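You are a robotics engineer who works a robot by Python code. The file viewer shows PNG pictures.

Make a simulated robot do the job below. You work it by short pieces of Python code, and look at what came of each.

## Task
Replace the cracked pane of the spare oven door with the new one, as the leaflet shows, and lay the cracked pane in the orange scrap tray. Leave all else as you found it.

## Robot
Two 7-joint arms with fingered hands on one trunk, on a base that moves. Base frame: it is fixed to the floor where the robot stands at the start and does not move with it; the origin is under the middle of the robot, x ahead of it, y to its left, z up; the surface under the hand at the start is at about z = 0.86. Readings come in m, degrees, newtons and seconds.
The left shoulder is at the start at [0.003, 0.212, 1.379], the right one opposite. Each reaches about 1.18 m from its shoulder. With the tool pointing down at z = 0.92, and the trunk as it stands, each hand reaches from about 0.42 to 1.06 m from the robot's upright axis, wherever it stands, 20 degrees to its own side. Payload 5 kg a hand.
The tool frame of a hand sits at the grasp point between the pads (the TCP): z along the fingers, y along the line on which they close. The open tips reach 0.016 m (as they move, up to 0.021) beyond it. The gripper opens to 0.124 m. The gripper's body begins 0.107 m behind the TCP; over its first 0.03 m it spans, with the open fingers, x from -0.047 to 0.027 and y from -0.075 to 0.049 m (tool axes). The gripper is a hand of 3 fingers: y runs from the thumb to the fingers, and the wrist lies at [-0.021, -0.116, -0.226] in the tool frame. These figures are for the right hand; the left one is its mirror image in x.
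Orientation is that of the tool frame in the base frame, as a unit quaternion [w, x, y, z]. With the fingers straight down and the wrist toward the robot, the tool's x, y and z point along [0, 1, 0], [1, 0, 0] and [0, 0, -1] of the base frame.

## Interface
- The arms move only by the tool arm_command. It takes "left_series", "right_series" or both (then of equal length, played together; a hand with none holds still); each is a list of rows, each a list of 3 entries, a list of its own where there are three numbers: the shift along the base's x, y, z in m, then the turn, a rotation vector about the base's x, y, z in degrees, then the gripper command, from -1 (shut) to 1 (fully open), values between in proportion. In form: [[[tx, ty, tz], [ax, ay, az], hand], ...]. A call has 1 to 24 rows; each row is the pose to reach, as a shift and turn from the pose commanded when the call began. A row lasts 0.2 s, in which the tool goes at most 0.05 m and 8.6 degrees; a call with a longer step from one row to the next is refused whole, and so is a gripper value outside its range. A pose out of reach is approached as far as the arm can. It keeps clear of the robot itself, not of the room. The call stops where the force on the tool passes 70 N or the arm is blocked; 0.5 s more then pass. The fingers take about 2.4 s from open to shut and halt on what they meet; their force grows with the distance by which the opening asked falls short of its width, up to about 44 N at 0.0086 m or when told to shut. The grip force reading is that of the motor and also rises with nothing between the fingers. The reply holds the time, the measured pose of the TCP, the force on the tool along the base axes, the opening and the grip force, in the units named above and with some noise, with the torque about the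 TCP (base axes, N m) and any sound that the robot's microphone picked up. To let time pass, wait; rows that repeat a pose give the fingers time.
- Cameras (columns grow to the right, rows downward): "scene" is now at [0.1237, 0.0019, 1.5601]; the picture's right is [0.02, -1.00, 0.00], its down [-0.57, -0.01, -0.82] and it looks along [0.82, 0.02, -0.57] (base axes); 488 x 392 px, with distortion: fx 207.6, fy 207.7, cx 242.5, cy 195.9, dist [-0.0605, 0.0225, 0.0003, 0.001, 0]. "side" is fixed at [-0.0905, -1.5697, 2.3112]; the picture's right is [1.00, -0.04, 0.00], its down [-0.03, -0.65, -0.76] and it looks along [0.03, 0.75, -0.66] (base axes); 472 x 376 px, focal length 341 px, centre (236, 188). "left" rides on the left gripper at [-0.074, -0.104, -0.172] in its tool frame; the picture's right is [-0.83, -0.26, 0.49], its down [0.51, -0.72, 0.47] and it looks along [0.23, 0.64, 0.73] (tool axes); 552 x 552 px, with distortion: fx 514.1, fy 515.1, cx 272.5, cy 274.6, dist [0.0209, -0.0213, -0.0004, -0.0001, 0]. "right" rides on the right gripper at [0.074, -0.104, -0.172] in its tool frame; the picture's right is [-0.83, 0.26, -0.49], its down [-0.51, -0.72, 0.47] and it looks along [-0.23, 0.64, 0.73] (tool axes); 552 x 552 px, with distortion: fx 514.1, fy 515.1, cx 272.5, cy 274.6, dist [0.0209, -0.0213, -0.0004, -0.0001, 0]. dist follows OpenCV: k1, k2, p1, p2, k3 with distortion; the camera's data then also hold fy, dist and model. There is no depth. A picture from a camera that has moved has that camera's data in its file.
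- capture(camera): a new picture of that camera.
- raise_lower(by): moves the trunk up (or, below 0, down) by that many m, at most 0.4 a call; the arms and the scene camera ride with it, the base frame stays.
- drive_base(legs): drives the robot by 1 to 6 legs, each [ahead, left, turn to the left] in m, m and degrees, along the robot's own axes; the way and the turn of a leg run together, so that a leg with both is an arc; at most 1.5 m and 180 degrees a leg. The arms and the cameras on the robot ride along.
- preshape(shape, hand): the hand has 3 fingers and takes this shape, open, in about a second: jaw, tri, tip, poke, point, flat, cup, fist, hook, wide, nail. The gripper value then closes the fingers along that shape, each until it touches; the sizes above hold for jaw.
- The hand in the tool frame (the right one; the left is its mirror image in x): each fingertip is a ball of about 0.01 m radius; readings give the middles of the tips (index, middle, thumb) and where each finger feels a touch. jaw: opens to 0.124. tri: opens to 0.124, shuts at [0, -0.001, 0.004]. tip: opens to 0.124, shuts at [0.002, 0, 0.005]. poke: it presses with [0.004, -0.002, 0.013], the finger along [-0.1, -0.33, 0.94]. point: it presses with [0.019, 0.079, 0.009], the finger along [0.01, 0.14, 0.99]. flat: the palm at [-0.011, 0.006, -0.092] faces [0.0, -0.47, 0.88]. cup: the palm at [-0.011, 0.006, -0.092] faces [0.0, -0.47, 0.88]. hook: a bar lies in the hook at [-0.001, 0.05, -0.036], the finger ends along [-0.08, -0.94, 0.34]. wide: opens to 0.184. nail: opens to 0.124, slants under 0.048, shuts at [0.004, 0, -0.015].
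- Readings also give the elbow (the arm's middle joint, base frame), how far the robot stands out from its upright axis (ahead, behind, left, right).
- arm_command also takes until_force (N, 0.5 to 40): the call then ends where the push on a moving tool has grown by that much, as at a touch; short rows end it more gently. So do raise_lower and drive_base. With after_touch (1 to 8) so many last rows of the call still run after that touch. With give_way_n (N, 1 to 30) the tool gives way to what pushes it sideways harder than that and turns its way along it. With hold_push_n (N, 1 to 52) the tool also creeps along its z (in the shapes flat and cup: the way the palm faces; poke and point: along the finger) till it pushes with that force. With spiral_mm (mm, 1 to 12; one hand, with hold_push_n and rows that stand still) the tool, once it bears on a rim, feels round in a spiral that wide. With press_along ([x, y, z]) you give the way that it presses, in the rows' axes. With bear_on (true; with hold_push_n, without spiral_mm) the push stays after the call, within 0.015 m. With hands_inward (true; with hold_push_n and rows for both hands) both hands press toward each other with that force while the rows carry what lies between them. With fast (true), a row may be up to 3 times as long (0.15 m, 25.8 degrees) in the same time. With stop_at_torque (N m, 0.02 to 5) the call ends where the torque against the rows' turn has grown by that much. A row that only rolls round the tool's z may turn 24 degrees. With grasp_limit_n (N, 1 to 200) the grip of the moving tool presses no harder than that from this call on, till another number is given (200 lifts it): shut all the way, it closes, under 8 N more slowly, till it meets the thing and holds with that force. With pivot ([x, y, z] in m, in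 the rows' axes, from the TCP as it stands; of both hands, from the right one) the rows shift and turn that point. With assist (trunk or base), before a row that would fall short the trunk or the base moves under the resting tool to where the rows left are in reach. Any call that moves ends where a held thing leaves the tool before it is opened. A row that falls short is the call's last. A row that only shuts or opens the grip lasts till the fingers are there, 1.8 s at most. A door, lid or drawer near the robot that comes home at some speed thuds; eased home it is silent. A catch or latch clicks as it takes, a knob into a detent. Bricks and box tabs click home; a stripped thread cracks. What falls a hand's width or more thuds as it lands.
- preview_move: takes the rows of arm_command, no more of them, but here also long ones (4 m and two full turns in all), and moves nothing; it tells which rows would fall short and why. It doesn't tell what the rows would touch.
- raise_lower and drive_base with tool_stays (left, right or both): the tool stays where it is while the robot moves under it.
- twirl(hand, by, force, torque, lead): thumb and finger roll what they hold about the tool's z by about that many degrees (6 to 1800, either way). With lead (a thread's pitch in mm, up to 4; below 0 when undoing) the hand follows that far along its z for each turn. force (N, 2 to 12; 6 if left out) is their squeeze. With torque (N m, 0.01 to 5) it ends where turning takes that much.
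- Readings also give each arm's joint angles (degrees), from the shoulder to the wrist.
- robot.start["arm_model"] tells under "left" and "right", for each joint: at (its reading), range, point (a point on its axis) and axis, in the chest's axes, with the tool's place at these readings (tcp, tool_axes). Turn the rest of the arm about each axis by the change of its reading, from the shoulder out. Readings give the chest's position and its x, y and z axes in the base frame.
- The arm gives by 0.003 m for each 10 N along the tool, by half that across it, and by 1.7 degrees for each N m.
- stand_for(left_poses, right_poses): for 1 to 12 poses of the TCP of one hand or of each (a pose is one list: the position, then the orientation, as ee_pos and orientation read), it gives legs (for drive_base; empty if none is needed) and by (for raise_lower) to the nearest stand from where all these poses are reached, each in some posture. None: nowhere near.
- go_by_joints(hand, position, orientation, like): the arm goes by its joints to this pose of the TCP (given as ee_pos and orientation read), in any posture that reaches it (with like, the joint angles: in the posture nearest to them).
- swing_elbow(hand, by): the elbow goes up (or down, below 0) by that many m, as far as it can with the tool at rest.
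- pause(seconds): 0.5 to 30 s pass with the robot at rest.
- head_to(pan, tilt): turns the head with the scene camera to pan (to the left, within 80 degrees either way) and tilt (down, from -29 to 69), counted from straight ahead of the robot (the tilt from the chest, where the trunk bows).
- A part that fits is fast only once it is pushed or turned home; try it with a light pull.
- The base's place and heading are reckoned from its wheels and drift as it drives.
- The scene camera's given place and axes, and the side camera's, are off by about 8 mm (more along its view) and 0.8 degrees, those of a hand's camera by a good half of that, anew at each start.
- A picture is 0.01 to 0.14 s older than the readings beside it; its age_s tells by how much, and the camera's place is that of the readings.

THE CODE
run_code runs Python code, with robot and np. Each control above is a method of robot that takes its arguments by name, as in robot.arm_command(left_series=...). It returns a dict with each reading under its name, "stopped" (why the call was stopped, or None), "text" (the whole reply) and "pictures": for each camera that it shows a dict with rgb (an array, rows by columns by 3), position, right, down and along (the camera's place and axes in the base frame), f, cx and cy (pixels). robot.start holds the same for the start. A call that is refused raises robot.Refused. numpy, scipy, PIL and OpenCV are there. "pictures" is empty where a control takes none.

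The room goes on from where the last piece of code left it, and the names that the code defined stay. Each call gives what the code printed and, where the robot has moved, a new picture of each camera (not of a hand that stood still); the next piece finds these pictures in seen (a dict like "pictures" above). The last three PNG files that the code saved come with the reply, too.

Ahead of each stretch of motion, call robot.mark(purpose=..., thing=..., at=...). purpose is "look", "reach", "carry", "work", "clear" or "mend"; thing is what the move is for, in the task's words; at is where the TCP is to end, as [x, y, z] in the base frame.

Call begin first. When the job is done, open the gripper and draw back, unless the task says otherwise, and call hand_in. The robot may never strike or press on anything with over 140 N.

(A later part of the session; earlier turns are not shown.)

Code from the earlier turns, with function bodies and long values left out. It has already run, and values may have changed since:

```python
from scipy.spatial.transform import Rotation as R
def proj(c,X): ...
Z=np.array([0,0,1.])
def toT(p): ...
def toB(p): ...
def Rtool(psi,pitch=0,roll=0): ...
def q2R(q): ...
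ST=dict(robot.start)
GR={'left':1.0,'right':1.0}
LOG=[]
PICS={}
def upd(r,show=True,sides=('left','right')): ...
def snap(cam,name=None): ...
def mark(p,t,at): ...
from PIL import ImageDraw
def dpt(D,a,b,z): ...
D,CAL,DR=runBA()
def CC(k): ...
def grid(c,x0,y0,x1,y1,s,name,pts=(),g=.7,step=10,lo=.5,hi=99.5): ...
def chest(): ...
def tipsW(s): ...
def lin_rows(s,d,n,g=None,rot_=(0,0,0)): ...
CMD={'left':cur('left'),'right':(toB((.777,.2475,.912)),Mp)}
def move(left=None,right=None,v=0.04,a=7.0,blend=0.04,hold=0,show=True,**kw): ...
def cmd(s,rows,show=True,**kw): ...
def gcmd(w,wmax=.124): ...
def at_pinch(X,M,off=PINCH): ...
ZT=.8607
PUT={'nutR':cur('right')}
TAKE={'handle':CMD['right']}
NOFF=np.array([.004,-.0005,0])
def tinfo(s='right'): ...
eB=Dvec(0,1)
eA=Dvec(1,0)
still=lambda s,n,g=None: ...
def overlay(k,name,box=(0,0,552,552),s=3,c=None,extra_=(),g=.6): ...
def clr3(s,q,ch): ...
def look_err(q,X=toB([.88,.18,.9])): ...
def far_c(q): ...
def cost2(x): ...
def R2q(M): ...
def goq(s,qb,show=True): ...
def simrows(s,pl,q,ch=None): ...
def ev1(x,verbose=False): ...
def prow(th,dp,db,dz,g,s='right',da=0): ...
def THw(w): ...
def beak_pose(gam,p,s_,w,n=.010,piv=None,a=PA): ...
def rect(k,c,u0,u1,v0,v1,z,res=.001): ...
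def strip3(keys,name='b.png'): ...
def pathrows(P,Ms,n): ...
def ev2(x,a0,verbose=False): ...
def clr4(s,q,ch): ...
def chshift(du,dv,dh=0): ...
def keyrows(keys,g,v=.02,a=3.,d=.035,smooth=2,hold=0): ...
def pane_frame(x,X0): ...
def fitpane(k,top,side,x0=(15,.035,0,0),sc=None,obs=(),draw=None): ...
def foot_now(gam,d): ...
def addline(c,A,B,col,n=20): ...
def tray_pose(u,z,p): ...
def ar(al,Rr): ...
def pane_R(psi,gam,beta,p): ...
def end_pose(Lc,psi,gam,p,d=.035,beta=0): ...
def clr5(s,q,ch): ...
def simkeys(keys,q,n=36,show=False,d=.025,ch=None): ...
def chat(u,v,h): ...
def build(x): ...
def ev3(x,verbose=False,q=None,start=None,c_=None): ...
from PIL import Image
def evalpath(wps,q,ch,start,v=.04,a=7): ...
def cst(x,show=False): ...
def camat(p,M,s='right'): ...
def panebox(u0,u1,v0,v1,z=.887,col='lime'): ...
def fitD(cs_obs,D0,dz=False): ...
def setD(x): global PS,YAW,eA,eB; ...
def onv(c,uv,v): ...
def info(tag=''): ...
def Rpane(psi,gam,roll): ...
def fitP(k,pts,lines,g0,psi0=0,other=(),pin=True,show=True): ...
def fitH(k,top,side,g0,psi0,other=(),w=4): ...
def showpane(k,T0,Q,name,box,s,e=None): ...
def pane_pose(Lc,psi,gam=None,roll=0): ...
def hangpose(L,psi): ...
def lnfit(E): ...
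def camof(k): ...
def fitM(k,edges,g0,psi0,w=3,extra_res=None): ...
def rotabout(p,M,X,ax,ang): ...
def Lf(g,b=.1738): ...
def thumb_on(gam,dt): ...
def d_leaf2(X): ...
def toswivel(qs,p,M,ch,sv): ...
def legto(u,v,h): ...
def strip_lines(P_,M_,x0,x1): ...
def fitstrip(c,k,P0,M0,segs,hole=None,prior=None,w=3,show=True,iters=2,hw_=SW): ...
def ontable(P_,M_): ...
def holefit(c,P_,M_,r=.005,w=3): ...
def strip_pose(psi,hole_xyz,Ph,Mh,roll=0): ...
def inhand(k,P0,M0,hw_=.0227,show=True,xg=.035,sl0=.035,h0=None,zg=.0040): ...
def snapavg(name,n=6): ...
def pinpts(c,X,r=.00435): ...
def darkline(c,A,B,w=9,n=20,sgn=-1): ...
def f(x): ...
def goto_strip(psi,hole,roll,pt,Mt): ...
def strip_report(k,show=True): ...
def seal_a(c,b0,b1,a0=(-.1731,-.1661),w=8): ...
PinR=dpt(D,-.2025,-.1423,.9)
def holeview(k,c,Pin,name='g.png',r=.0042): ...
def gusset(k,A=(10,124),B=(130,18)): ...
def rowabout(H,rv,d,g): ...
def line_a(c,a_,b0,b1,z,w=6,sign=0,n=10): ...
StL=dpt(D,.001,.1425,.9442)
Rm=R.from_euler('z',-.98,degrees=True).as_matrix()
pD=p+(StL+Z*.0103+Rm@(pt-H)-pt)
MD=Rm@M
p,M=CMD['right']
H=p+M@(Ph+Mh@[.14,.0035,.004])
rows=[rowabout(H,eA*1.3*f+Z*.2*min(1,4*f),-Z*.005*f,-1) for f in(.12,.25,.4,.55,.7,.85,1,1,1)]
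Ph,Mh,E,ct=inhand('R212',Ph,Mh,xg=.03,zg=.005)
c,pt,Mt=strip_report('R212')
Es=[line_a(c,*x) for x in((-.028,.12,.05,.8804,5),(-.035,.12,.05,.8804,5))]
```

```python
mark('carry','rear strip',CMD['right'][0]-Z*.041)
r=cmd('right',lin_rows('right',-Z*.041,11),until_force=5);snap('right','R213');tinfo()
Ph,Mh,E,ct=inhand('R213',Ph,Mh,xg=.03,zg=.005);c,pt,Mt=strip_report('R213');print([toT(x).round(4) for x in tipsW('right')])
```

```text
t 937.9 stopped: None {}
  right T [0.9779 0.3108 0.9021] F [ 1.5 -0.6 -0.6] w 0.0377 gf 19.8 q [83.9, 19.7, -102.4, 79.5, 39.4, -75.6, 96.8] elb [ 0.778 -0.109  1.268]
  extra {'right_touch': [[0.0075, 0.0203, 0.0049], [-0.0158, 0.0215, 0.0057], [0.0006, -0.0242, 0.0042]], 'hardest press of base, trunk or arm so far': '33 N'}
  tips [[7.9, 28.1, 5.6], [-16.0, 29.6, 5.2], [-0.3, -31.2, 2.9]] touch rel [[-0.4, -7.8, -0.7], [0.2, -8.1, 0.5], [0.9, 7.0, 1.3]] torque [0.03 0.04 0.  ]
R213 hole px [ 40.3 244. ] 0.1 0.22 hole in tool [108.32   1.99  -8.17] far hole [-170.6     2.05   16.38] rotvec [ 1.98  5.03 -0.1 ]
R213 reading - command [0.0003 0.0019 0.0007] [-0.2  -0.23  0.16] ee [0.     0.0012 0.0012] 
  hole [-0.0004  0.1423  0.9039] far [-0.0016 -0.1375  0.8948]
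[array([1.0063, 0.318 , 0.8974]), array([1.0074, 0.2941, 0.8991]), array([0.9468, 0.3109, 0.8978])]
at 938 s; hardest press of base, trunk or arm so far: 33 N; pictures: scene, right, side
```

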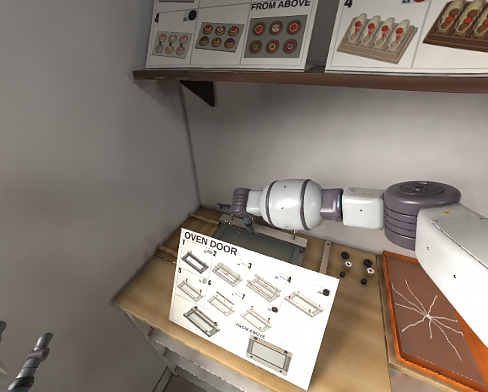

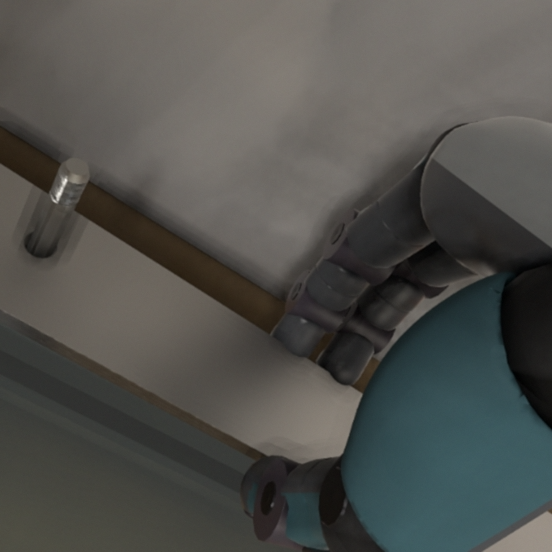

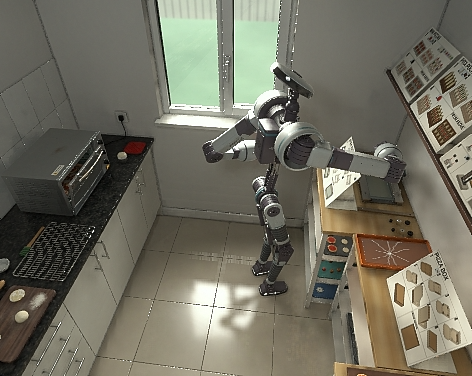

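```python
g52=gcmd(.052);mark('clear','rear strip',CMD['right'][0]+Z*.07)
r=cmd('right',still('right',2,g52));print({k:v for k,v in r.items() if 'heard' in k})
p,M=CMD['right'];r=move(right=[(p+Z*.02,M,g52),(toB([.93,.22,.99]),Rtool(20,-2,0),g52)],v=.03,a=6,blend=.015);snap('right','R214');snap('scene','S214')
for l in LOG:
    if l.get('right_shape')=='nail' and l.get('clock',0)<420: print(l['clock'],toT(l['right_ee_pos']).round(4),'F',toT(l.get('right_mean force',l['right_force'])).round(1),'w',l['right_grip_width'],l['right_gripper_force'],(np.array(l['right_fingertips'])*1000).round(1).tolist(),l.get('heard',''),'stop' if l.get('stopped') else '',np.round(l['right_joint angles']).astype(int).tolist() if l['right_gripper_force']>3 else '')
print([k for k in PICS if 'cap' in k])
```

```text
t 939.6 stopped: None {}
  right T [0.9777 0.311  0.9014] F [ 1.5 -0.2  3.9] w 0.0544 gf 0.1 q [83.8, 19.8, -102.2, 79.5, 39.5, -75.5, 96.7] elb [ 0.779 -0.11   1.269]
  extra {'left_mean force': [0.17, 0.04, -0.09], 'right_mean force': [0.93, -0.35, 2.41], 'right_touch': [None, None, [0.0048, -0.0438, 0.0159]], 'hardest press of base, trunk or arm so far': '33 N'}
{}
t 941.3 stopped: None {}
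  right T [0.9291 0.2231 0.9913] F [0.3 0.1 0.5] w 0.0534 gf 0.1 q [90.5, 39.1, -102.5, 104.5, 40.6, -65.7, 83.3] elb [ 0.778 -0.264  1.333]
  extra {'hardest press of base, trunk or arm so far': '33 N'}
318.7 [0.7728 0.1092 0.9298] F [-0.5 -0.2  0.3] w 0.1178 0.0 [[0.3, 64.5, 5.1], [-13.1, -4.6, -57.3], [0.4, -71.7, 2.0]]   
321.2 [0.7746 0.1101 0.9043] F [-0.2 -0.   0.1] w 0.0288 0.1 [[5.0, 22.4, -15.2], [-13.1, -4.6, -57.3], [3.1, -25.5, -16.4]]   
323.4 [0.777  0.1103 0.8872] F [1.1 0.2 0.5] w 0.0292 0.0 [[3.8, 23.9, -15.2], [-13.1, -4.6, -57.3], [3.3, -24.8, -17.2]]  stop 
323.9 [0.7764 0.1122 0.8872] F [-0.4 -0.7  0.6] w 0.0291 0.0 [[3.8, 23.9, -15.2], [-13.1, -4.6, -57.3], [3.3, -24.8, -17.2]]   
350.9 [0.7766 0.1125 0.8873] F [-0.7  0.9  0.1] w 0.0181 0.0 [[11.0, 19.3, -13.9], [-12.5, -3.9, -61.2], [-3.5, -20.0, -16.9]]   
352.4 [0.7768 0.1124 0.8874] F [0.3 0.1 0.4] w 0.0115 18.0 [[5.7, 15.0, -14.4], [-12.3, -4.9, -68.1], [2.4, -17.4, -16.8]]   [81, 49, -102, 103, 108, -45, -59]
354.4 [0.7774 0.1131 0.8947] F [-1.1 -0.2 -4.7] w 0.008 18.0 [[4.7, 15.4, -13.2], [-11.8, -3.4, -71.4], [3.0, -16.0, -15.9]]   [82, 50, -102, 103, 107, -45, -59]
356.3 [0.777  0.1131 0.8947] F [-0.   0.2  0.1] w 0.0271 0.0 [[3.4, 23.6, -14.0], [-12.7, -5.8, -57.3], [2.5, -24.9, -16.3]]   
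357.2 [0.7762 0.1139 0.8942] F [ 0.5 -0.4  0.3] w 0.0272 0.2 [[3.4, 23.6, -14.0], [-11.6, -5.4, -57.0], [2.5, -24.9, -16.3]]   
359.3 [0.7762 0.1138 0.8882] F [-1.  -0.7  3.8] w 0.0269 0.0 [[3.4, 23.6, -14.0], [-11.6, -5.4, -57.0], [3.2, -23.9, -16.0]]  stop 
361.5 [0.7754 0.1157 0.8871] F [-0.   0.   4.7] w 0.011 16.1 [[6.4, 13.4, -14.2], [-11.6, -2.8, -71.7], [3.8, -18.5, -17.8]]   [78, 50, -99, 102, 111, -44, -64]
363.0 [0.7754 0.1158 0.8866] F [ 0.2 -1.1  9.4] w 0.0117 15.7 [[6.4, 13.4, -14.2], [-11.6, -2.8, -71.7], [3.4, -19.0, -18.3]]   [78, 50, -99, 102, 111, -44, -64]
363.9 [0.7764 0.1141 0.8995] F [-1.1  2.  -5.6] w 0.0065 15.9 [[5.7, 13.1, -13.3], [-11.6, -2.8, -71.7], [2.2, -17.8, -16.2]]   [79, 51, -98, 103, 111, -45, -63]
366.2 [0.7763 0.1143 0.8994] F [-0.2 -0.  -0.5] w 0.0266 0.2 [[5.0, 24.5, -13.5], [-12.0, -3.6, -57.5], [3.0, -23.5, -16.2]]   
367.1 [0.7755 0.1147 0.8899] F [-1.1  0.6 -0.3] w 0.0268 0.1 [[5.0, 24.5, -13.5], [-12.0, -3.6, -57.5], [3.0, -23.5, -16.2]]   
368.6 [0.7773 0.1165 0.888 ] F [ 0.2 -0.4  1. ] w 0.027 0.0 [[4.7, 23.1, -15.0], [-12.0, -3.6, -57.5], [3.0, -23.5, -16.2]]  stop 
369.7 [0.7775 0.1148 0.8875] F [0.4 0.3 0.9] w 0.0129 43.7 [[6.1, 12.8, -15.4], [-11.2, -3.4, -59.1], [3.0, -19.6, -17.2]]   [78, 50, -98, 102, 110, -45, -64]
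370.8 [0.7765 0.1171 0.8975] F [-0.3  0.7  0.1] w 0.0074 44.0 [[4.6, 13.6, -14.6], [-12.0, -2.6, -70.3], [2.8, -16.5, -16.0]] pop  [78, 48, -96, 99, 114, -54, -75]
371.7 [0.7762 0.1167 0.9022] F [-0.2  0.3 -0.2] w 0.0074 44.5 [[4.6, 13.6, -14.6], [-11.0, -2.9, -71.3], [2.8, -16.5, -16.0]]   [79, 45, -96, 96, 117, -63, -85]
374.6 [ 0.9066 -0.1252  0.8686] F [ 0.1 -0.2 -1.1] w 0.0074 44.5 [[4.6, 13.6, -14.6], [-11.0, -2.9, -71.3], [2.8, -16.5, -16.0]]   [72, 72, -95, 96, 119, -35, -64]
376.5 [ 0.9052 -0.1249  0.8561] F [0.2 0.4 0.5] w 0.0075 44.2 [[4.6, 13.6, -14.6], [-11.0, -2.9, -71.3], [2.8, -16.5, -16.0]]  stop [72, 71, -96, 95, 120, -34, -65]
378.1 [ 0.9052 -0.125   0.8559] F [0.  0.2 0.3] w 0.032 0.0 [[3.9, 24.7, -14.7], [-12.6, -4.6, -58.3], [1.9, -26.3, -15.9]]   
382.0 [0.7817 0.3892 0.9057] F [-0.4 -1.   0.5] w 0.028 0.1 [[4.3, 24.2, -13.8], [-13.3, -5.9, -57.3], [3.6, -24.8, -16.3]]   
384.4 [0.7826 0.3891 0.8879] F [-0.1  0.2  0.7] w 0.0277 0.0 [[4.3, 24.2, -13.8], [-13.3, -5.9, -57.3], [3.0, -23.0, -16.8]]  stop 
384.9 [0.7847 0.395  0.8874] F [-0.   0.2  0.3] w 0.0275 0.0 [[4.3, 24.2, -13.8], [-13.3, -5.9, -57.3], [3.1, -24.8, -17.8]]   
387.2 [0.784  0.3961 0.887 ] F [-0.3 -0.7  8.1] w 0.0094 43.7 [[6.4, 12.5, -15.2], [-12.8, -3.0, -71.1], [2.9, -18.2, -18.4]]   [80, 20, -99, 80, 102, -39, -40]
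388.4 [0.7838 0.3956 0.8931] F [-0.2  3.4  1.3] w 0.0073 44.3 [[6.1, 11.9, -14.0], [-13.1, -1.9, -71.6], [2.9, -18.4, -17.7]] pop  [78, 18, -94, 75, 108, -49, -57]
389.2 [0.784  0.3949 0.9006] F [-0.8  0.8 -0.2] w 0.0072 44.2 [[6.1, 11.9, -14.0], [-13.1, -1.9, -71.6], [2.8, -18.8, -17.2]]   [78, 17, -93, 74, 110, -52, -62]
392.8 [ 0.9044 -0.0596  0.8652] F [-0.4 -0.3  0.3] w 0.0072 43.8 [[6.1, 11.9, -14.0], [-13.1, -1.9, -71.6], [0.7, -17.8, -16.7]]   [73, 66, -96, 97, 111, -33, -53]
394.6 [ 0.9049 -0.0571  0.8541] F [-0.3  0.6  0. ] w 0.0073 44.1 [[6.1, 11.9, -14.0], [-13.1, -1.9, -71.6], [2.2, -17.8, -17.6]]  stop [72, 66, -95, 96, 111, -33, -54]
396.4 [ 0.9048 -0.0573  0.8543] F [-0.2 -0.2  0.7] w 0.0314 0.0 [[4.6, 25.0, -14.0], [-13.6, -3.9, -57.0], [3.3, -27.1, -15.3]]   
398.6 [0.8896 0.0388 0.9762] F [0.3 0.1 1. ] w 0.0305 0.1 [[4.6, 25.0, -14.0], [-13.6, -3.9, -57.0], [3.2, -26.0, -16.5]]   
409.1 [0.9443 0.2423 0.9331] F [-0.1  0.5 -0.8] w 0.1156 0.0 [[-0.2, 67.2, 3.6], [-12.5, -4.9, -51.9], [-0.3, -70.4, 2.6]]   
413.3 [0.977  0.2404 0.9053] F [-0.6  0.8 -0.5] w 0.0493 0.1 [[3.7, 33.9, -13.9], [-12.5, -4.1, -57.1], [1.7, -33.9, -15.2]]   
415.7 [0.9732 0.2385 0.8774] F [ 0.4  0.4 -0.1] w 0.0491 0.0 [[2.7, 35.1, -13.1], [-12.5, -4.1, -57.1], [4.0, -35.0, -16.5]]  stop 
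417.0 [0.9734 0.2388 0.8795] F [0.8 0.1 0.2] w 0.0388 12.0 [[4.5, 30.9, -14.4], [-12.2, -5.1, -63.7], [3.5, -30.3, -16.2]]   [74, 27, -90, 85, 34, -77, 92]
418.1 [0.9744 0.2376 0.8893] F [ 3.2  0.7 -1.7] w 0.0382 12.3 [[4.5, 30.9, -14.4], [-13.0, -2.2, -71.4], [3.5, -30.3, -16.2]]   [75, 28, -90, 86, 34, -78, 92]
419.1 [0.9745 0.2382 0.9089] F [-2.8  1.1 -2.2] w 0.0378 12.1 [[4.4, 28.6, -14.9], [-13.0, -2.2, -71.4], [3.5, -30.3, -16.2]]   [75, 29, -88, 88, 35, -77, 91]
['Rput_capR', 'Rrel_capR', 'Rput_capL', 'Rrel_capL']
at 941 s; hardest press of base, trunk or arm so far: 33 N; pictures: scene, right, side
```

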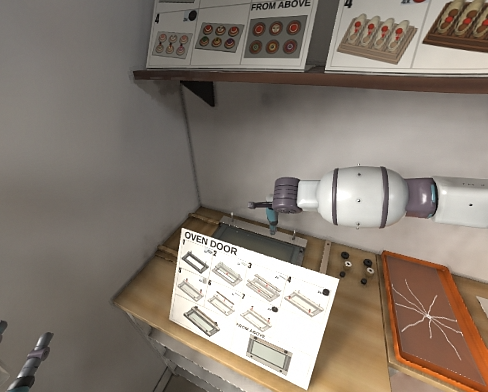

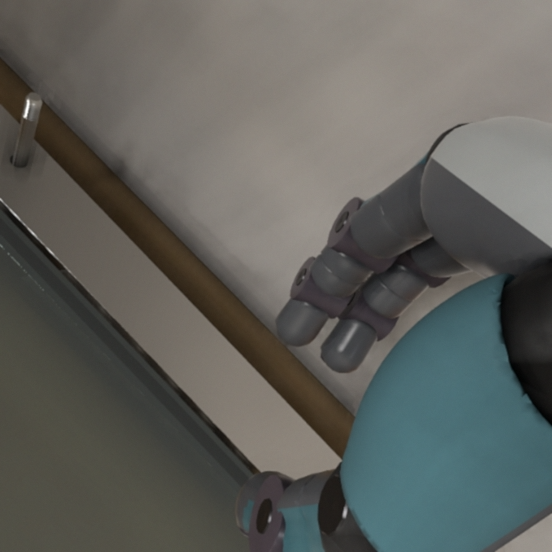

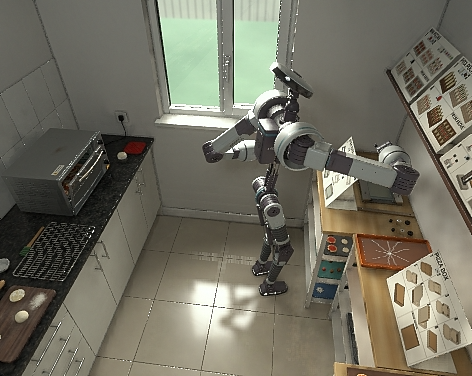

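```python
def stripbox(a0,a1,z=.8925,col='lime'): return [(dpt(D,a,-.195,z),dpt(D,a,.195,z),col) for a in(a0,a1)]
overlay('R214','g.png',(0,50,360,500),3,extra_=stripbox(.019,-.0264))
im=Image.new('RGB',(1800,1000))
for i,k in enumerate(('Rput_capR','Rrel_capR','Rput_capL')):
    a=PICS[k]['rgb'][300:550,220:370].astype(float);a=(np.clip(a/np.percentile(a,99),0,1)**.6*255).astype(np.uint8);im.paste(Image.fromarray(a).resize((600,1000),Image.BICUBIC),(600*i,0))
im.save('m.png')
print([(k,PICS[k]['st']['clock']) for k in PICS if k[0]=='R' and 'st' in PICS[k] and 310<PICS[k]['st'].get('clock',0)<400])
```

```text
[('R37', 311.3), ('R38', 316.2), ('R39', 321.2), ('R40', 323.4), ('R41', 350.9), ('R42', 352.4), ('R43', 354.4), ('R44', 356.3), ('R45', 359.3), ('R46', 363.9), ('R47', 368.6), ('R48', 371.7), ('Rput_capR', 376.5), ('Rrel_capR', 378.1), ('R49', 382.0), ('R50', 384.4), ('R51', 389.2), ('Rput_capL', 394.6), ('Rrel_capL', 396.4)]
at 941 s; hardest press of base, trunk or arm so far: 33 N; pictures: g.png, m.png
```

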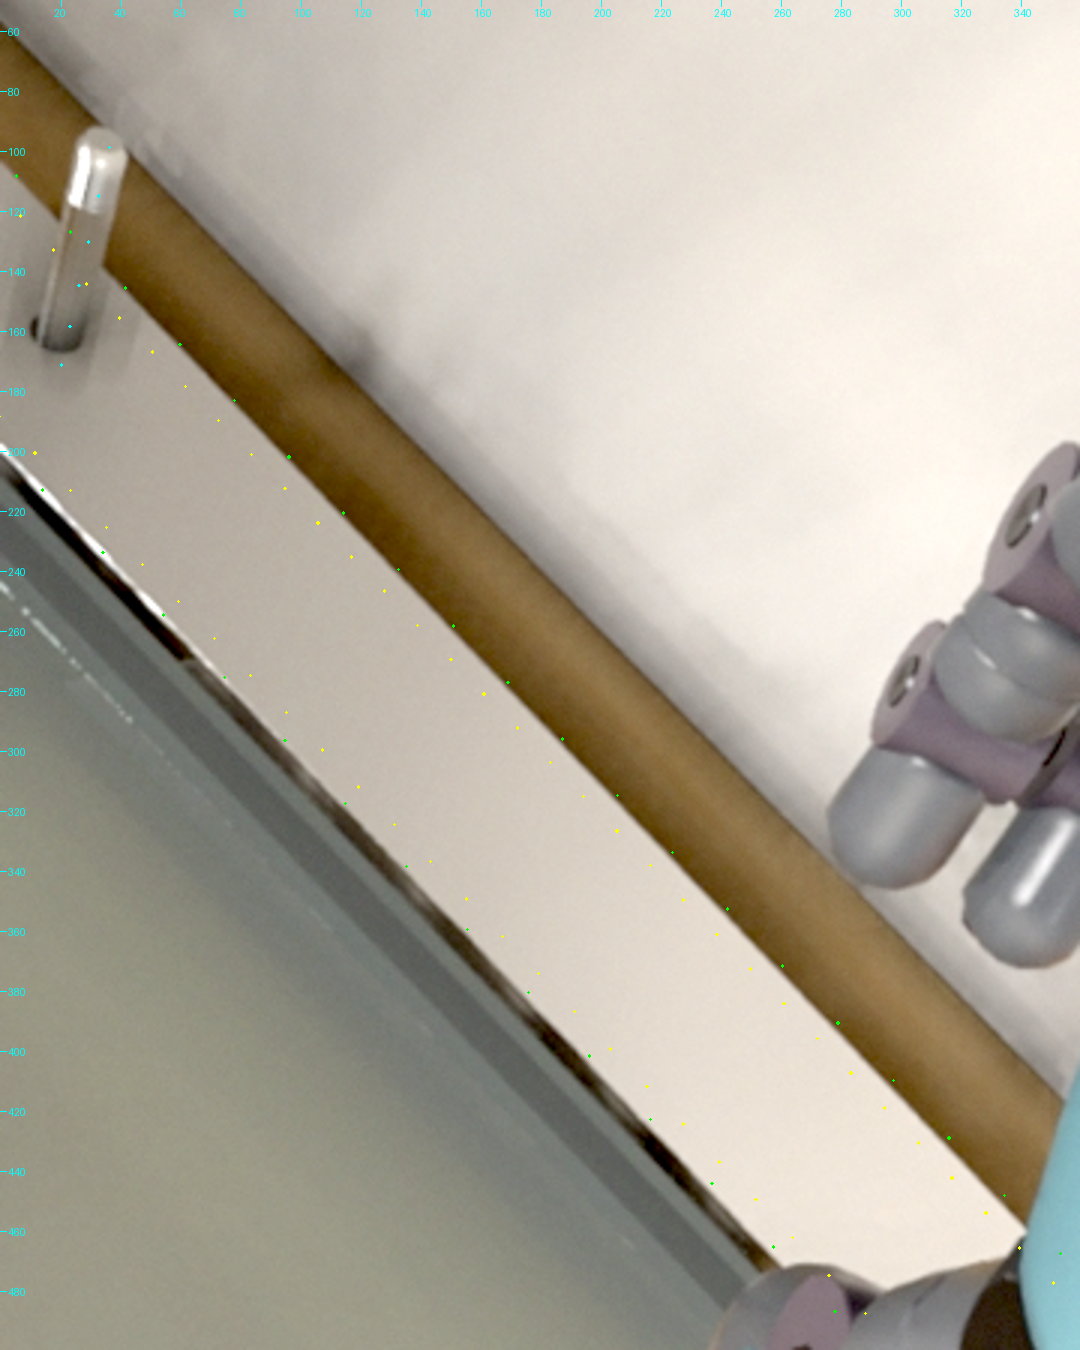

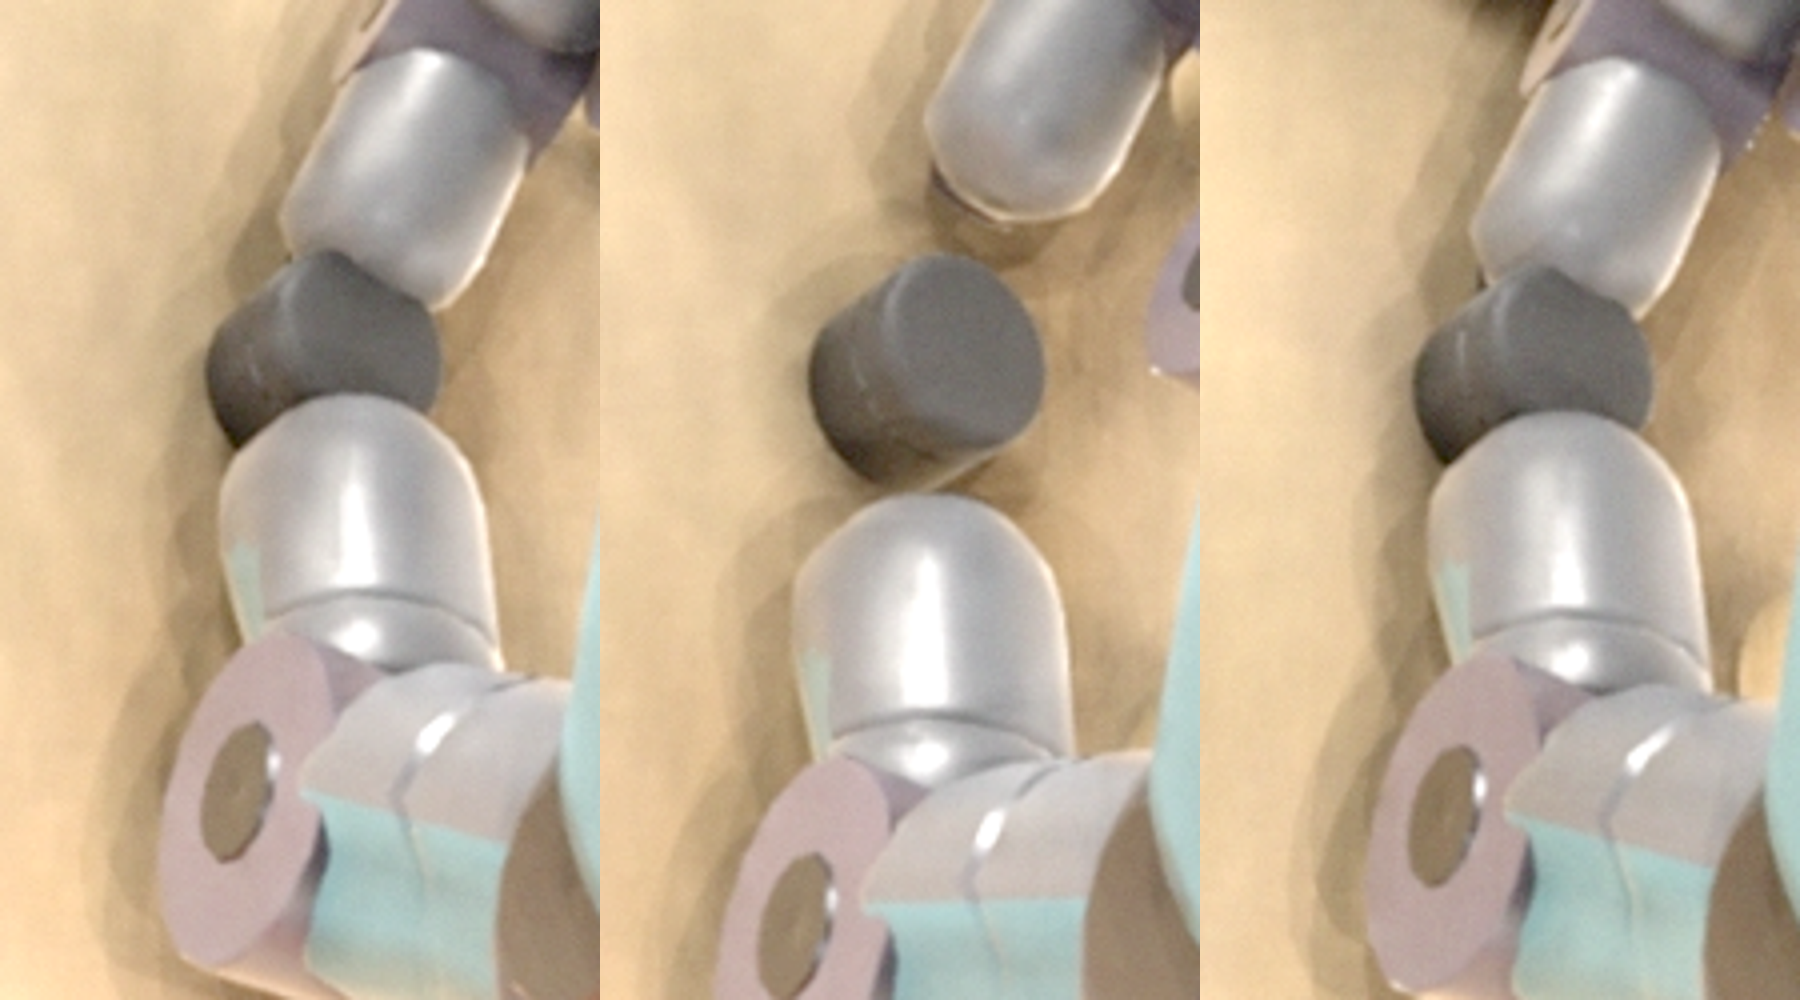

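```python
import inspect
cs=snap('scene','S215'); cd=snap('side','D215'); cr=snap('right','R215')
from PIL import Image
Image.fromarray(cs['rgb']).resize((1464,1176),Image.LANCZOS).save('s.png')
Image.fromarray(cr['rgb']).resize((1104,1104),Image.LANCZOS).save('r.png')
print([k for k in PICS if 'cap' in k.lower()])
print({k:(toT(v[0]).round(4) if isinstance(v,tuple) else v) for k,v in PUT.items()})
print({k:(toT(v[0]).round(4) if isinstance(v,tuple) else v) for k,v in TAKE.items()})
```

```text
['Rput_capR', 'Rrel_capR', 'Rput_capL', 'Rrel_capL']
{'nutR': array([ 0.9893, -0.152 ,  0.8754]), 'nutL': array([ 0.997 , -0.0681,  0.8582]), 'handle': array([ 0.8823, -0.0015,  0.8762]), 'spR': array([ 0.9274, -0.1497,  0.8835]), 'spL': array([ 0.939 , -0.0765,  0.8838]), 'capR': array([ 0.9052, -0.1249,  0.8561]), 'capL': array([ 0.9049, -0.0571,  0.8541]), 'nutprop': array([0.9699, 0.1858, 0.9015]), 'rear': array([ 0.7449, -0.1471,  0.8808]), 'front': array([ 0.769 , -0.0669,  0.8827])}
{'handle': array([0.9795, 0.2446, 0.9297]), 'rear': array([0.9605, 0.2594, 0.9007]), 'nutL': array([ 0.988 , -0.0656,  0.8772]), 'front': array([0.7796, 0.2532, 0.8769])}
at 941 s; hardest press of base, trunk or arm so far: 33 N; pictures: s.png, r.png
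```

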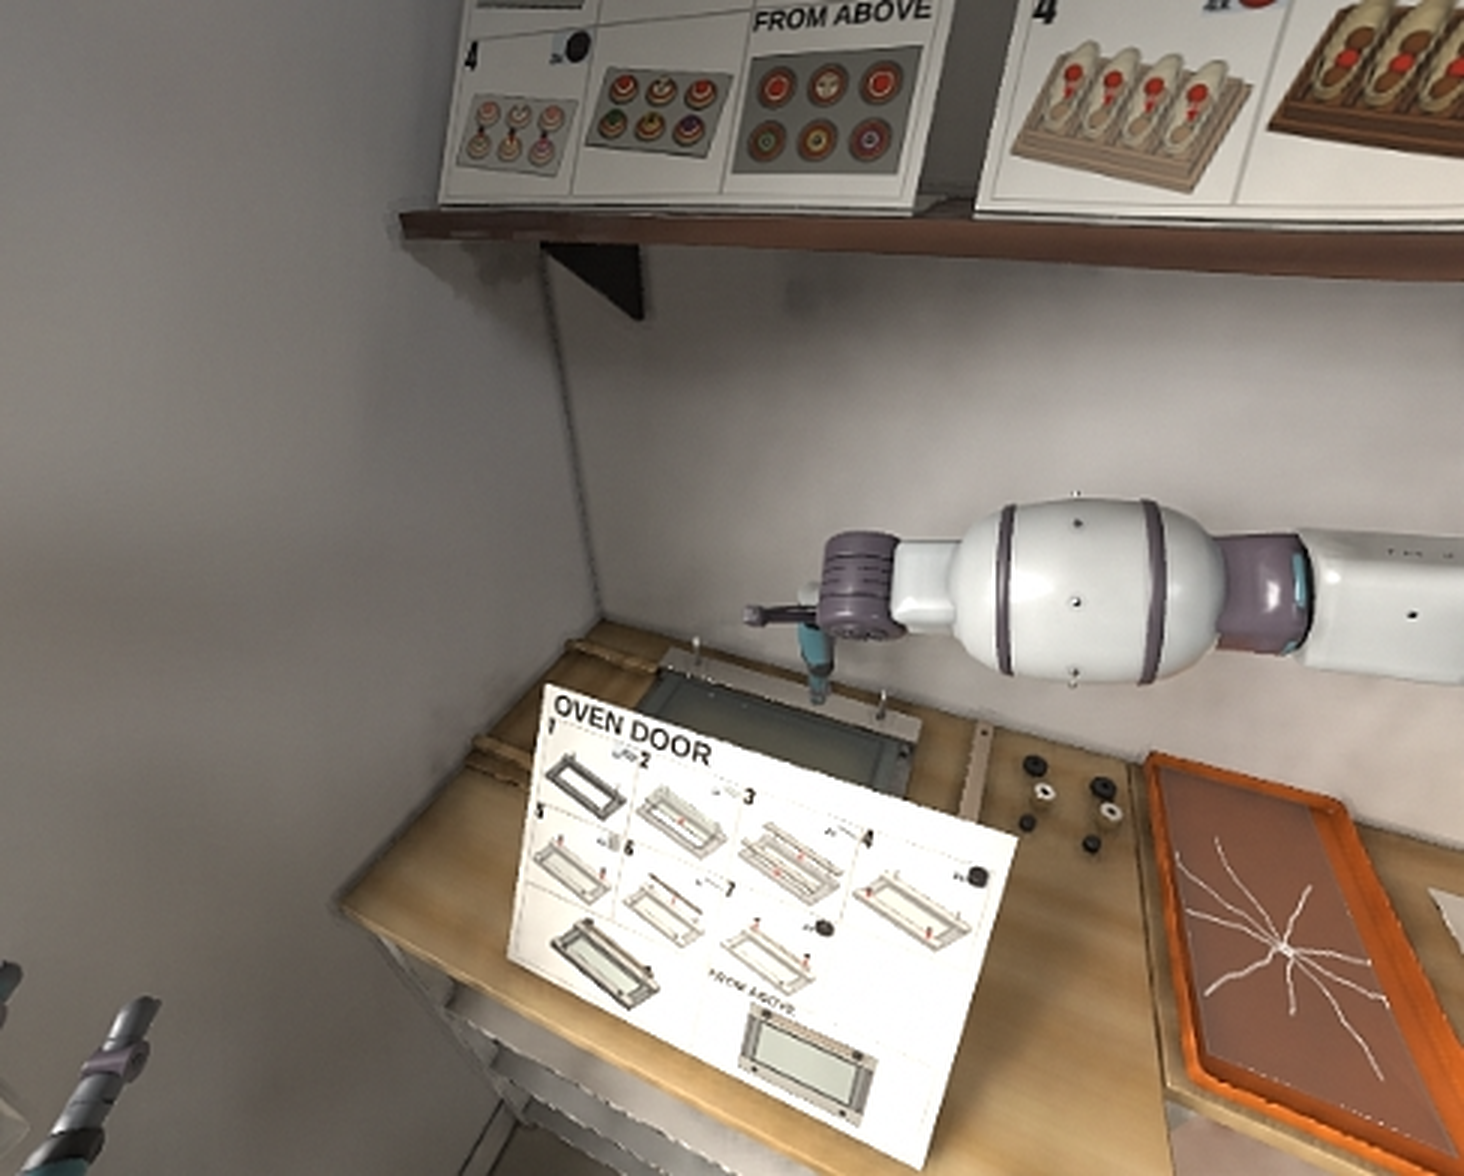

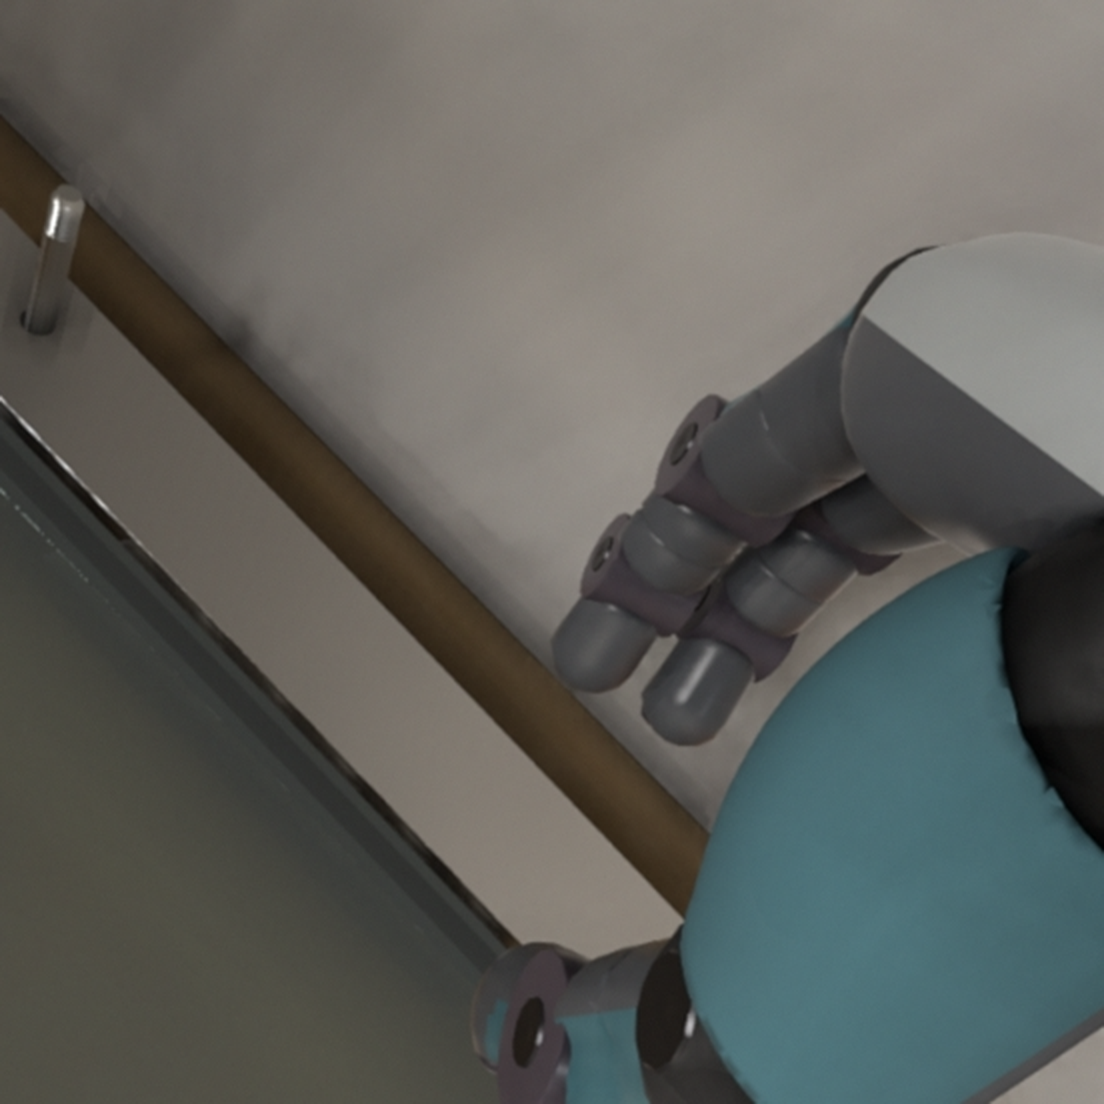

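```python
ks=[k for k in ['R39','R40','R41','R42','R43','R44','R45','R46','R47','R48','R49','R50','R51','Rput_capR','Rrel_capR','Rput_capL','Rrel_capL'] if k in PICS]
ims=[]
for k in ks:
    a=PICS[k]['rgb'][280:500,190:410].astype(float);l,h=np.percentile(a,.5),np.percentile(a,99.5);a=np.clip((a-l)/(h-l),0,1)**.6*255
    im=Image.fromarray(a.astype(np.uint8)).resize((330,330),Image.BICUBIC);ImageDraw.Draw(im).text((3,3),k,fill='yellow');ims.append(im)
    st=PICS[k].get('st')
    if st: print(k,toT(np.array(st['right_ee_pos'])).round(4),st['right_grip_width'],st['right_gripper_force'],(np.array(st['right_fingertips'])*1000).round(1).tolist())
W=Image.new('RGB',(330*6,330*3))
for i,im in enumerate(ims): W.paste(im,(330*(i%6),330*(i//6)))
W.save('a.png')
```

```text
R39 [0.7746 0.1101 0.9043] 0.0288 0.1 [[5.0, 22.4, -15.2], [-13.1, -4.6, -57.3], [3.1, -25.5, -16.4]]
R40 [0.777  0.1103 0.8872] 0.0292 0.0 [[3.8, 23.9, -15.2], [-13.1, -4.6, -57.3], [3.3, -24.8, -17.2]]
R41 [0.7766 0.1125 0.8873] 0.0181 0.0 [[11.0, 19.3, -13.9], [-12.5, -3.9, -61.2], [-3.5, -20.0, -16.9]]
R42 [0.7768 0.1124 0.8874] 0.0115 18.0 [[5.7, 15.0, -14.4], [-12.3, -4.9, -68.1], [2.4, -17.4, -16.8]]
R43 [0.7774 0.1131 0.8947] 0.008 18.0 [[4.7, 15.4, -13.2], [-11.8, -3.4, -71.4], [3.0, -16.0, -15.9]]
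R44 [0.777  0.1131 0.8947] 0.0271 0.0 [[3.4, 23.6, -14.0], [-12.7, -5.8, -57.3], [2.5, -24.9, -16.3]]
R45 [0.7762 0.1138 0.8882] 0.0269 0.0 [[3.4, 23.6, -14.0], [-11.6, -5.4, -57.0], [3.2, -23.9, -16.0]]
R46 [0.7764 0.1141 0.8995] 0.0065 15.9 [[5.7, 13.1, -13.3], [-11.6, -2.8, -71.7], [2.2, -17.8, -16.2]]
R47 [0.7773 0.1165 0.888 ] 0.027 0.0 [[4.7, 23.1, -15.0], [-12.0, -3.6, -57.5], [3.0, -23.5, -16.2]]
R48 [0.7762 0.1167 0.9022] 0.0074 44.5 [[4.6, 13.6, -14.6], [-11.0, -2.9, -71.3], [2.8, -16.5, -16.0]]
R49 [0.7817 0.3892 0.9057] 0.028 0.1 [[4.3, 24.2, -13.8], [-13.3, -5.9, -57.3], [3.6, -24.8, -16.3]]
R50 [0.7826 0.3891 0.8879] 0.0277 0.0 [[4.3, 24.2, -13.8], [-13.3, -5.9, -57.3], [3.0, -23.0, -16.8]]
R51 [0.784  0.3949 0.9006] 0.0072 44.2 [[6.1, 11.9, -14.0], [-13.1, -1.9, -71.6], [2.8, -18.8, -17.2]]
Rput_capR [ 0.9052 -0.1249  0.8561] 0.0075 44.2 [[4.6, 13.6, -14.6], [-11.0, -2.9, -71.3], [2.8, -16.5, -16.0]]
Rrel_capR [ 0.9052 -0.125   0.8559] 0.032 0.0 [[3.9, 24.7, -14.7], [-12.6, -4.6, -58.3], [1.9, -26.3, -15.9]]
Rput_capL [ 0.9049 -0.0571  0.8541] 0.0073 44.1 [[6.1, 11.9, -14.0], [-13.1, -1.9, -71.6], [2.2, -17.8, -17.6]]
Rrel_capL [ 0.9048 -0.0573  0.8543] 0.0314 0.0 [[4.6, 25.0, -14.0], [-13.6, -3.9, -57.0], [3.3, -27.1, -15.3]]
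at 941 s; hardest press of base, trunk or arm so far: 33 N; pictures: a.png
```

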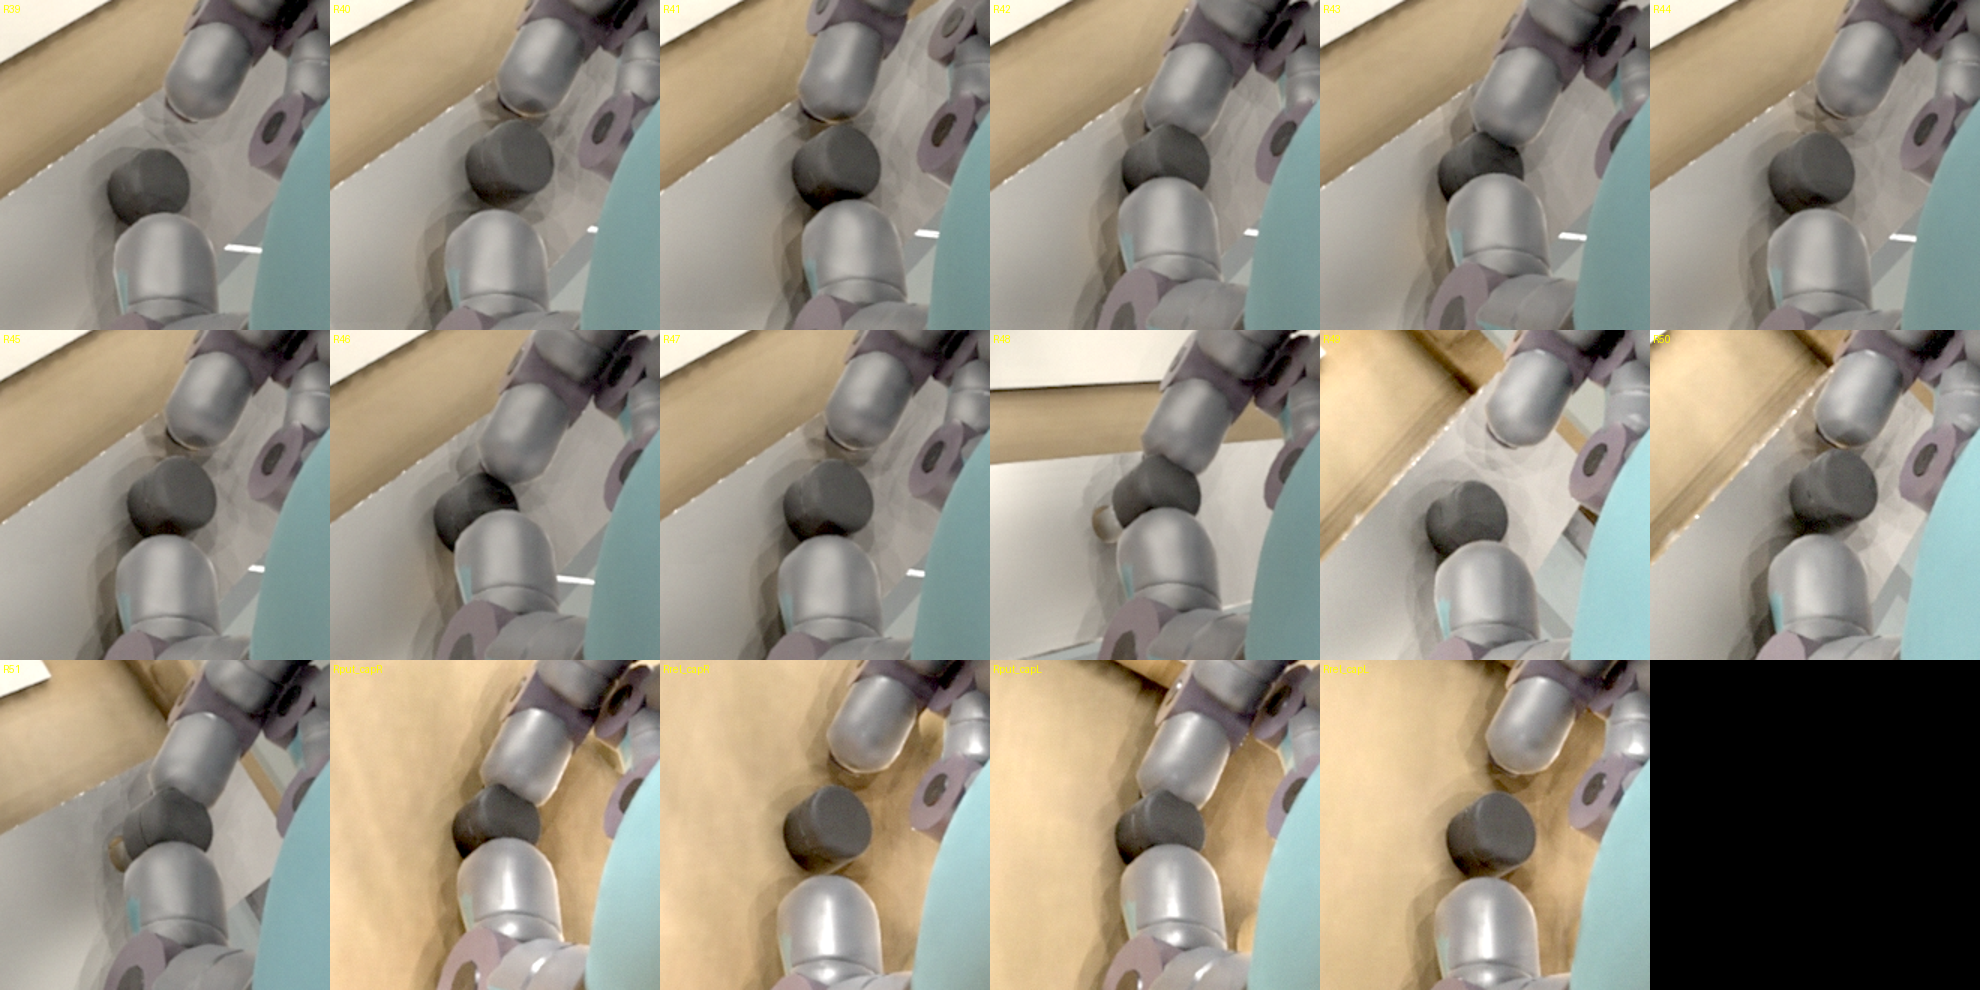

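```python
def psi_of(M): y=toT(M[:,1]);return np.degrees(np.arctan2(y[1],y[0]))
def ang_of(M):
    ps=psi_of(M);e=R.from_matrix(Rtool(ps).T@M).as_euler('XYZ',degrees=True);return round(ps+0,1),e.round(1)
for k in ['R40','R48','R50','R51','Rput_capR','Rput_capL']:
    st=PICS[k]['st'];print(k,ang_of(q2R(st['right_orientation'])),np.round(st['right_joint angles']))
print(D, toT(dpt(D,-.2025,-.14,.9)),toT(dpt(D,-.2025,.14,.9)), toT(PinR), toT(StL))
```

```text
R40 (np.float64(120.1), array([-0.2,  0.4, -0. ])) [  81.   50. -102.  103.  108.  -45.  -60.]
R48 (np.float64(144.2), array([-3.3, -0.2,  0. ])) [ 79.  45. -96.  96. 117. -63. -85.]
R50 (np.float64(110.0), array([-2.5, -0.6, -0. ])) [ 80.  20. -99.  81. 101. -39. -39.]
R51 (np.float64(126.0), array([-3.1, -0.4,  0. ])) [ 78.  17. -93.  74. 110. -52. -62.]
Rput_capR (np.float64(85.0), array([-3.2,  0.4,  0. ])) [ 72.  71. -96.  95. 120. -34. -65.]
Rput_capL (np.float64(85.2), array([-2.5,  0.2,  0. ])) [ 72.  66. -95.  96. 111. -33. -54.]
{'u': 0.9807532567880435, 'v': 0.27775940745297484, 'yaw': -0.009010334126286853, 'zs': np.float64(0.9442121391567769), 'zstrip': np.float64(0.8923224335616361), 'zp': np.float64(0.8846613495318009), 'sp': np.float64(0.1398873791414672), 'hl': np.float64(0.19500452200286122), 'wr': np.float64(0.04487356665442686), 'wf': np.float64(0.04543704979389309), 'ub': np.float64(0.018868004207374528), 'uf': np.float64(-0.22137286376446075), 'Cu': np.float64(-0.09250458982284707), 'Cv': np.float64(-0.041305380917004086), 'T1u': np.float64(-0.13321958709103437), 'T1v': np.float64(0.07958118273324608), 'T2u': np.float64(-0.04729147239819177), 'T2v': np.float64(0.04870576007627256), 'T3u': np.float64(-0.10568089906008064), 'T3v': np.float64(-0.10911706494516561), 'T4u': np.float64(-0.04887624550186866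), 'T4v': np.float64(-0.13723187480339416), 'zh': np.float64(0.9311896863376653), 'hh': np.float64(0.1650550531753465), 'hwf': np.float64(0.011378125133071588), 'hwb': np.float64(0.01049941562135568), 'vo': np.float64(4.459131919997568e-05)} [0.777  0.1396 0.9   ] [0.7795 0.4196 0.9   ] [0.777  0.1373 0.9   ] [0.983  0.4202 0.9442]
at 941 s; hardest press of base, trunk or arm so far: 33 N; pictures: none, as the robot has not moved
```

```python
q0=np.array(ST['right_joint angles']);ch=chest();g30=gcmd(.03)
capL=toB((.8986,-.062,ZT));capR=toB((.90,-.125,ZT))
for ps in (90,100,110):
    M=Rtool(ps,-3);hov=at_pinch(capL+Z*.022,M,NOFF)
    w1=[(toB((.90,.05,.97)),Rtool(ps*.8,-3),g30),(hov+Z*.02,M,g30),(hov,M,g30)]
    r1=evalpath(w1,q0,ch,CMD['right'],v=.045,a=8);print(ps,r1)
    for pp,b in((110,.14),(115,.14),(115,-.14),(120,-.14)):
        M2=Rtool(pp,-3);tp=at_pinch(dpt(D,-.2025,b,.90),M2,NOFF)
        w2=[(hov+Z*.06,M,g30),(tp+Z*.045,M2,g30),(tp-Z*.013,M2,g30)]
        print('   ',pp,b,evalpath(w2,np.array(r1[3],float),ch,(hov,M),v=.045,a=8))
```

```text
90 (11, {'table': (0.054, 'palm')}, 25, [87, 67, -113, 96, 126, -33, -68], 110)
    110 0.14 (15, {'leaf': (0.055, 'cam'), 'shelf': (0.051, 'upper'), 'table': (0.058, 'palm')}, 31, [88, 17, -111, 79, 117, -31, -46], 104)
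    115 0.14 (15, {'leaf': (0.066, 'cam'), 'shelf': (0.058, 'upper'), 'table': (0.058, 'palm')}, 32, [87, 17, -109, 76, 120, -36, -54], 102)
    115 -0.14 (9, {'table': (0.058, 'palm')}, 33, [89, 48, -114, 102, 118, -35, -63], 107)
    120 -0.14 (9, {'table': (0.058, 'palm')}, 33, [88, 48, -113, 101, 120, -39, -69], 106)
100 (12, {'rear': (0.059, 'wrist'), 'table': (0.054, 'palm')}, 26, [85, 65, -109, 92, 129, -42, -79], 109)
    110 0.14 (15, {'leaf': (0.055, 'cam'), 'rear': (0.059, 'wrist'), 'shelf': (0.059, 'upper'), 'table': (0.058, 'palm')}, 34, [88, 17, -111, 79, 117, -31, -46], 104)
    115 0.14 (15, {'leaf': (0.066, 'cam'), 'rear': (0.059, 'wrist'), 'shelf': (0.066, 'upper'), 'table': (0.058, 'palm')}, 35, [87, 17, -109, 76, 120, -36, -54], 102)
    115 -0.14 (9, {'rear': (0.059, 'wrist'), 'table': (0.058, 'palm')}, 34, [88, 49, -113, 102, 117, -35, -62], 106)
    120 -0.14 (9, {'rear': (0.059, 'wrist'), 'table': (0.058, 'palm')}, 36, [87, 48, -111, 101, 119, -39, -68], 105)
110 (13, {'rear': (0.039, 'wrist'), 'shelf': (0.063, 'upper'), 'table': (0.054, 'palm'), 'self': (0.066, 'cam')}, 27, [84, 63, -107, 89, 131, -50, -87], 108)
    110 0.14 (15, {'leaf': (0.055, 'cam'), 'rear': (0.039, 'wrist'), 'shelf': (0.064, 'upper'), 'table': (0.058, 'palm'), 'self': (0.063, 'cam')}, 34, [88, 17, -112, 79, 117, -31, -46], 105)
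    115 0.14 (15, {'leaf': (0.066, 'cam'), 'rear': (0.039, 'wrist'), 'table': (0.058, 'palm'), 'self': (0.063, 'cam')}, 34, [87, 17, -109, 76, 120, -36, -54], 103)
    115 -0.14 (9, {'rear': (0.039, 'wrist'), 'table': (0.058, 'palm'), 'self': (0.063, 'cam')}, 34, [88, 49, -112, 102, 116, -35, -62], 106)
    120 -0.14 (9, {'rear': (0.039, 'wrist'), 'table': (0.058, 'palm'), 'self': (0.063, 'cam')}, 34, [87, 48, -111, 101, 119, -39, -68], 105)
at 941 s; hardest press of base, trunk or arm so far: 33 N; pictures: none, as the robot has not moved
```

```python
Mc=Rtool(90,-3);hov=at_pinch(capL+Z*.016,Mc,NOFF)
mark('reach','left push-on cap',at_pinch(capL-Z*.0055,Mc,NOFF))
r=robot.preshape(shape='nail',hand='right');upd(r,False,('right',));GR['right']=1.0
w1=[(toB((.90,.05,.97)),Rtool(72,-3),g30),(hov+Z*.025,Mc,g30),(hov,Mc,g30)]
r=move(right=w1,v=.045,a=8,hold=2,grasp_limit_n=20)
c=snap('right','R216');info()
cc=CC('R216');grid(c,200,280,420,500,4,'a.png',[(*proj(cc,capL+Z*.0128)[0],'red')])
```

```text
t 945.2 stopped: None {}
  right T [ 0.9062 -0.0582  0.8784] F [ 0.3  0.5 -0.2] w 0.0305 gf 0.0 q [82.7, 66.9, -106.9, 94.9, 123.8, -34.5, -66.9] elb [ 0.671 -0.475  1.317]
  extra {'left_mean force': [0.37, 0.21, 0.14], 'right_mean force': [0.49, -0.07, -0.11], 'hardest press of base, trunk or arm so far': '33 N'}
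 F [ 0.3  0.5 -0.2] tq [-0.01 -0.01  0.  ] w 0.0305 gf 0.0
  tips [[3.6, 25.2, -14.7], [-12.6, -3.9, -55.7], [3.4, -25.6, -15.7]] touch rel None torque [-0.01 -0.01  0.  ]
at 945 s; hardest press of base, trunk or arm so far: 33 N; pictures: scene, right, side, a.png
```

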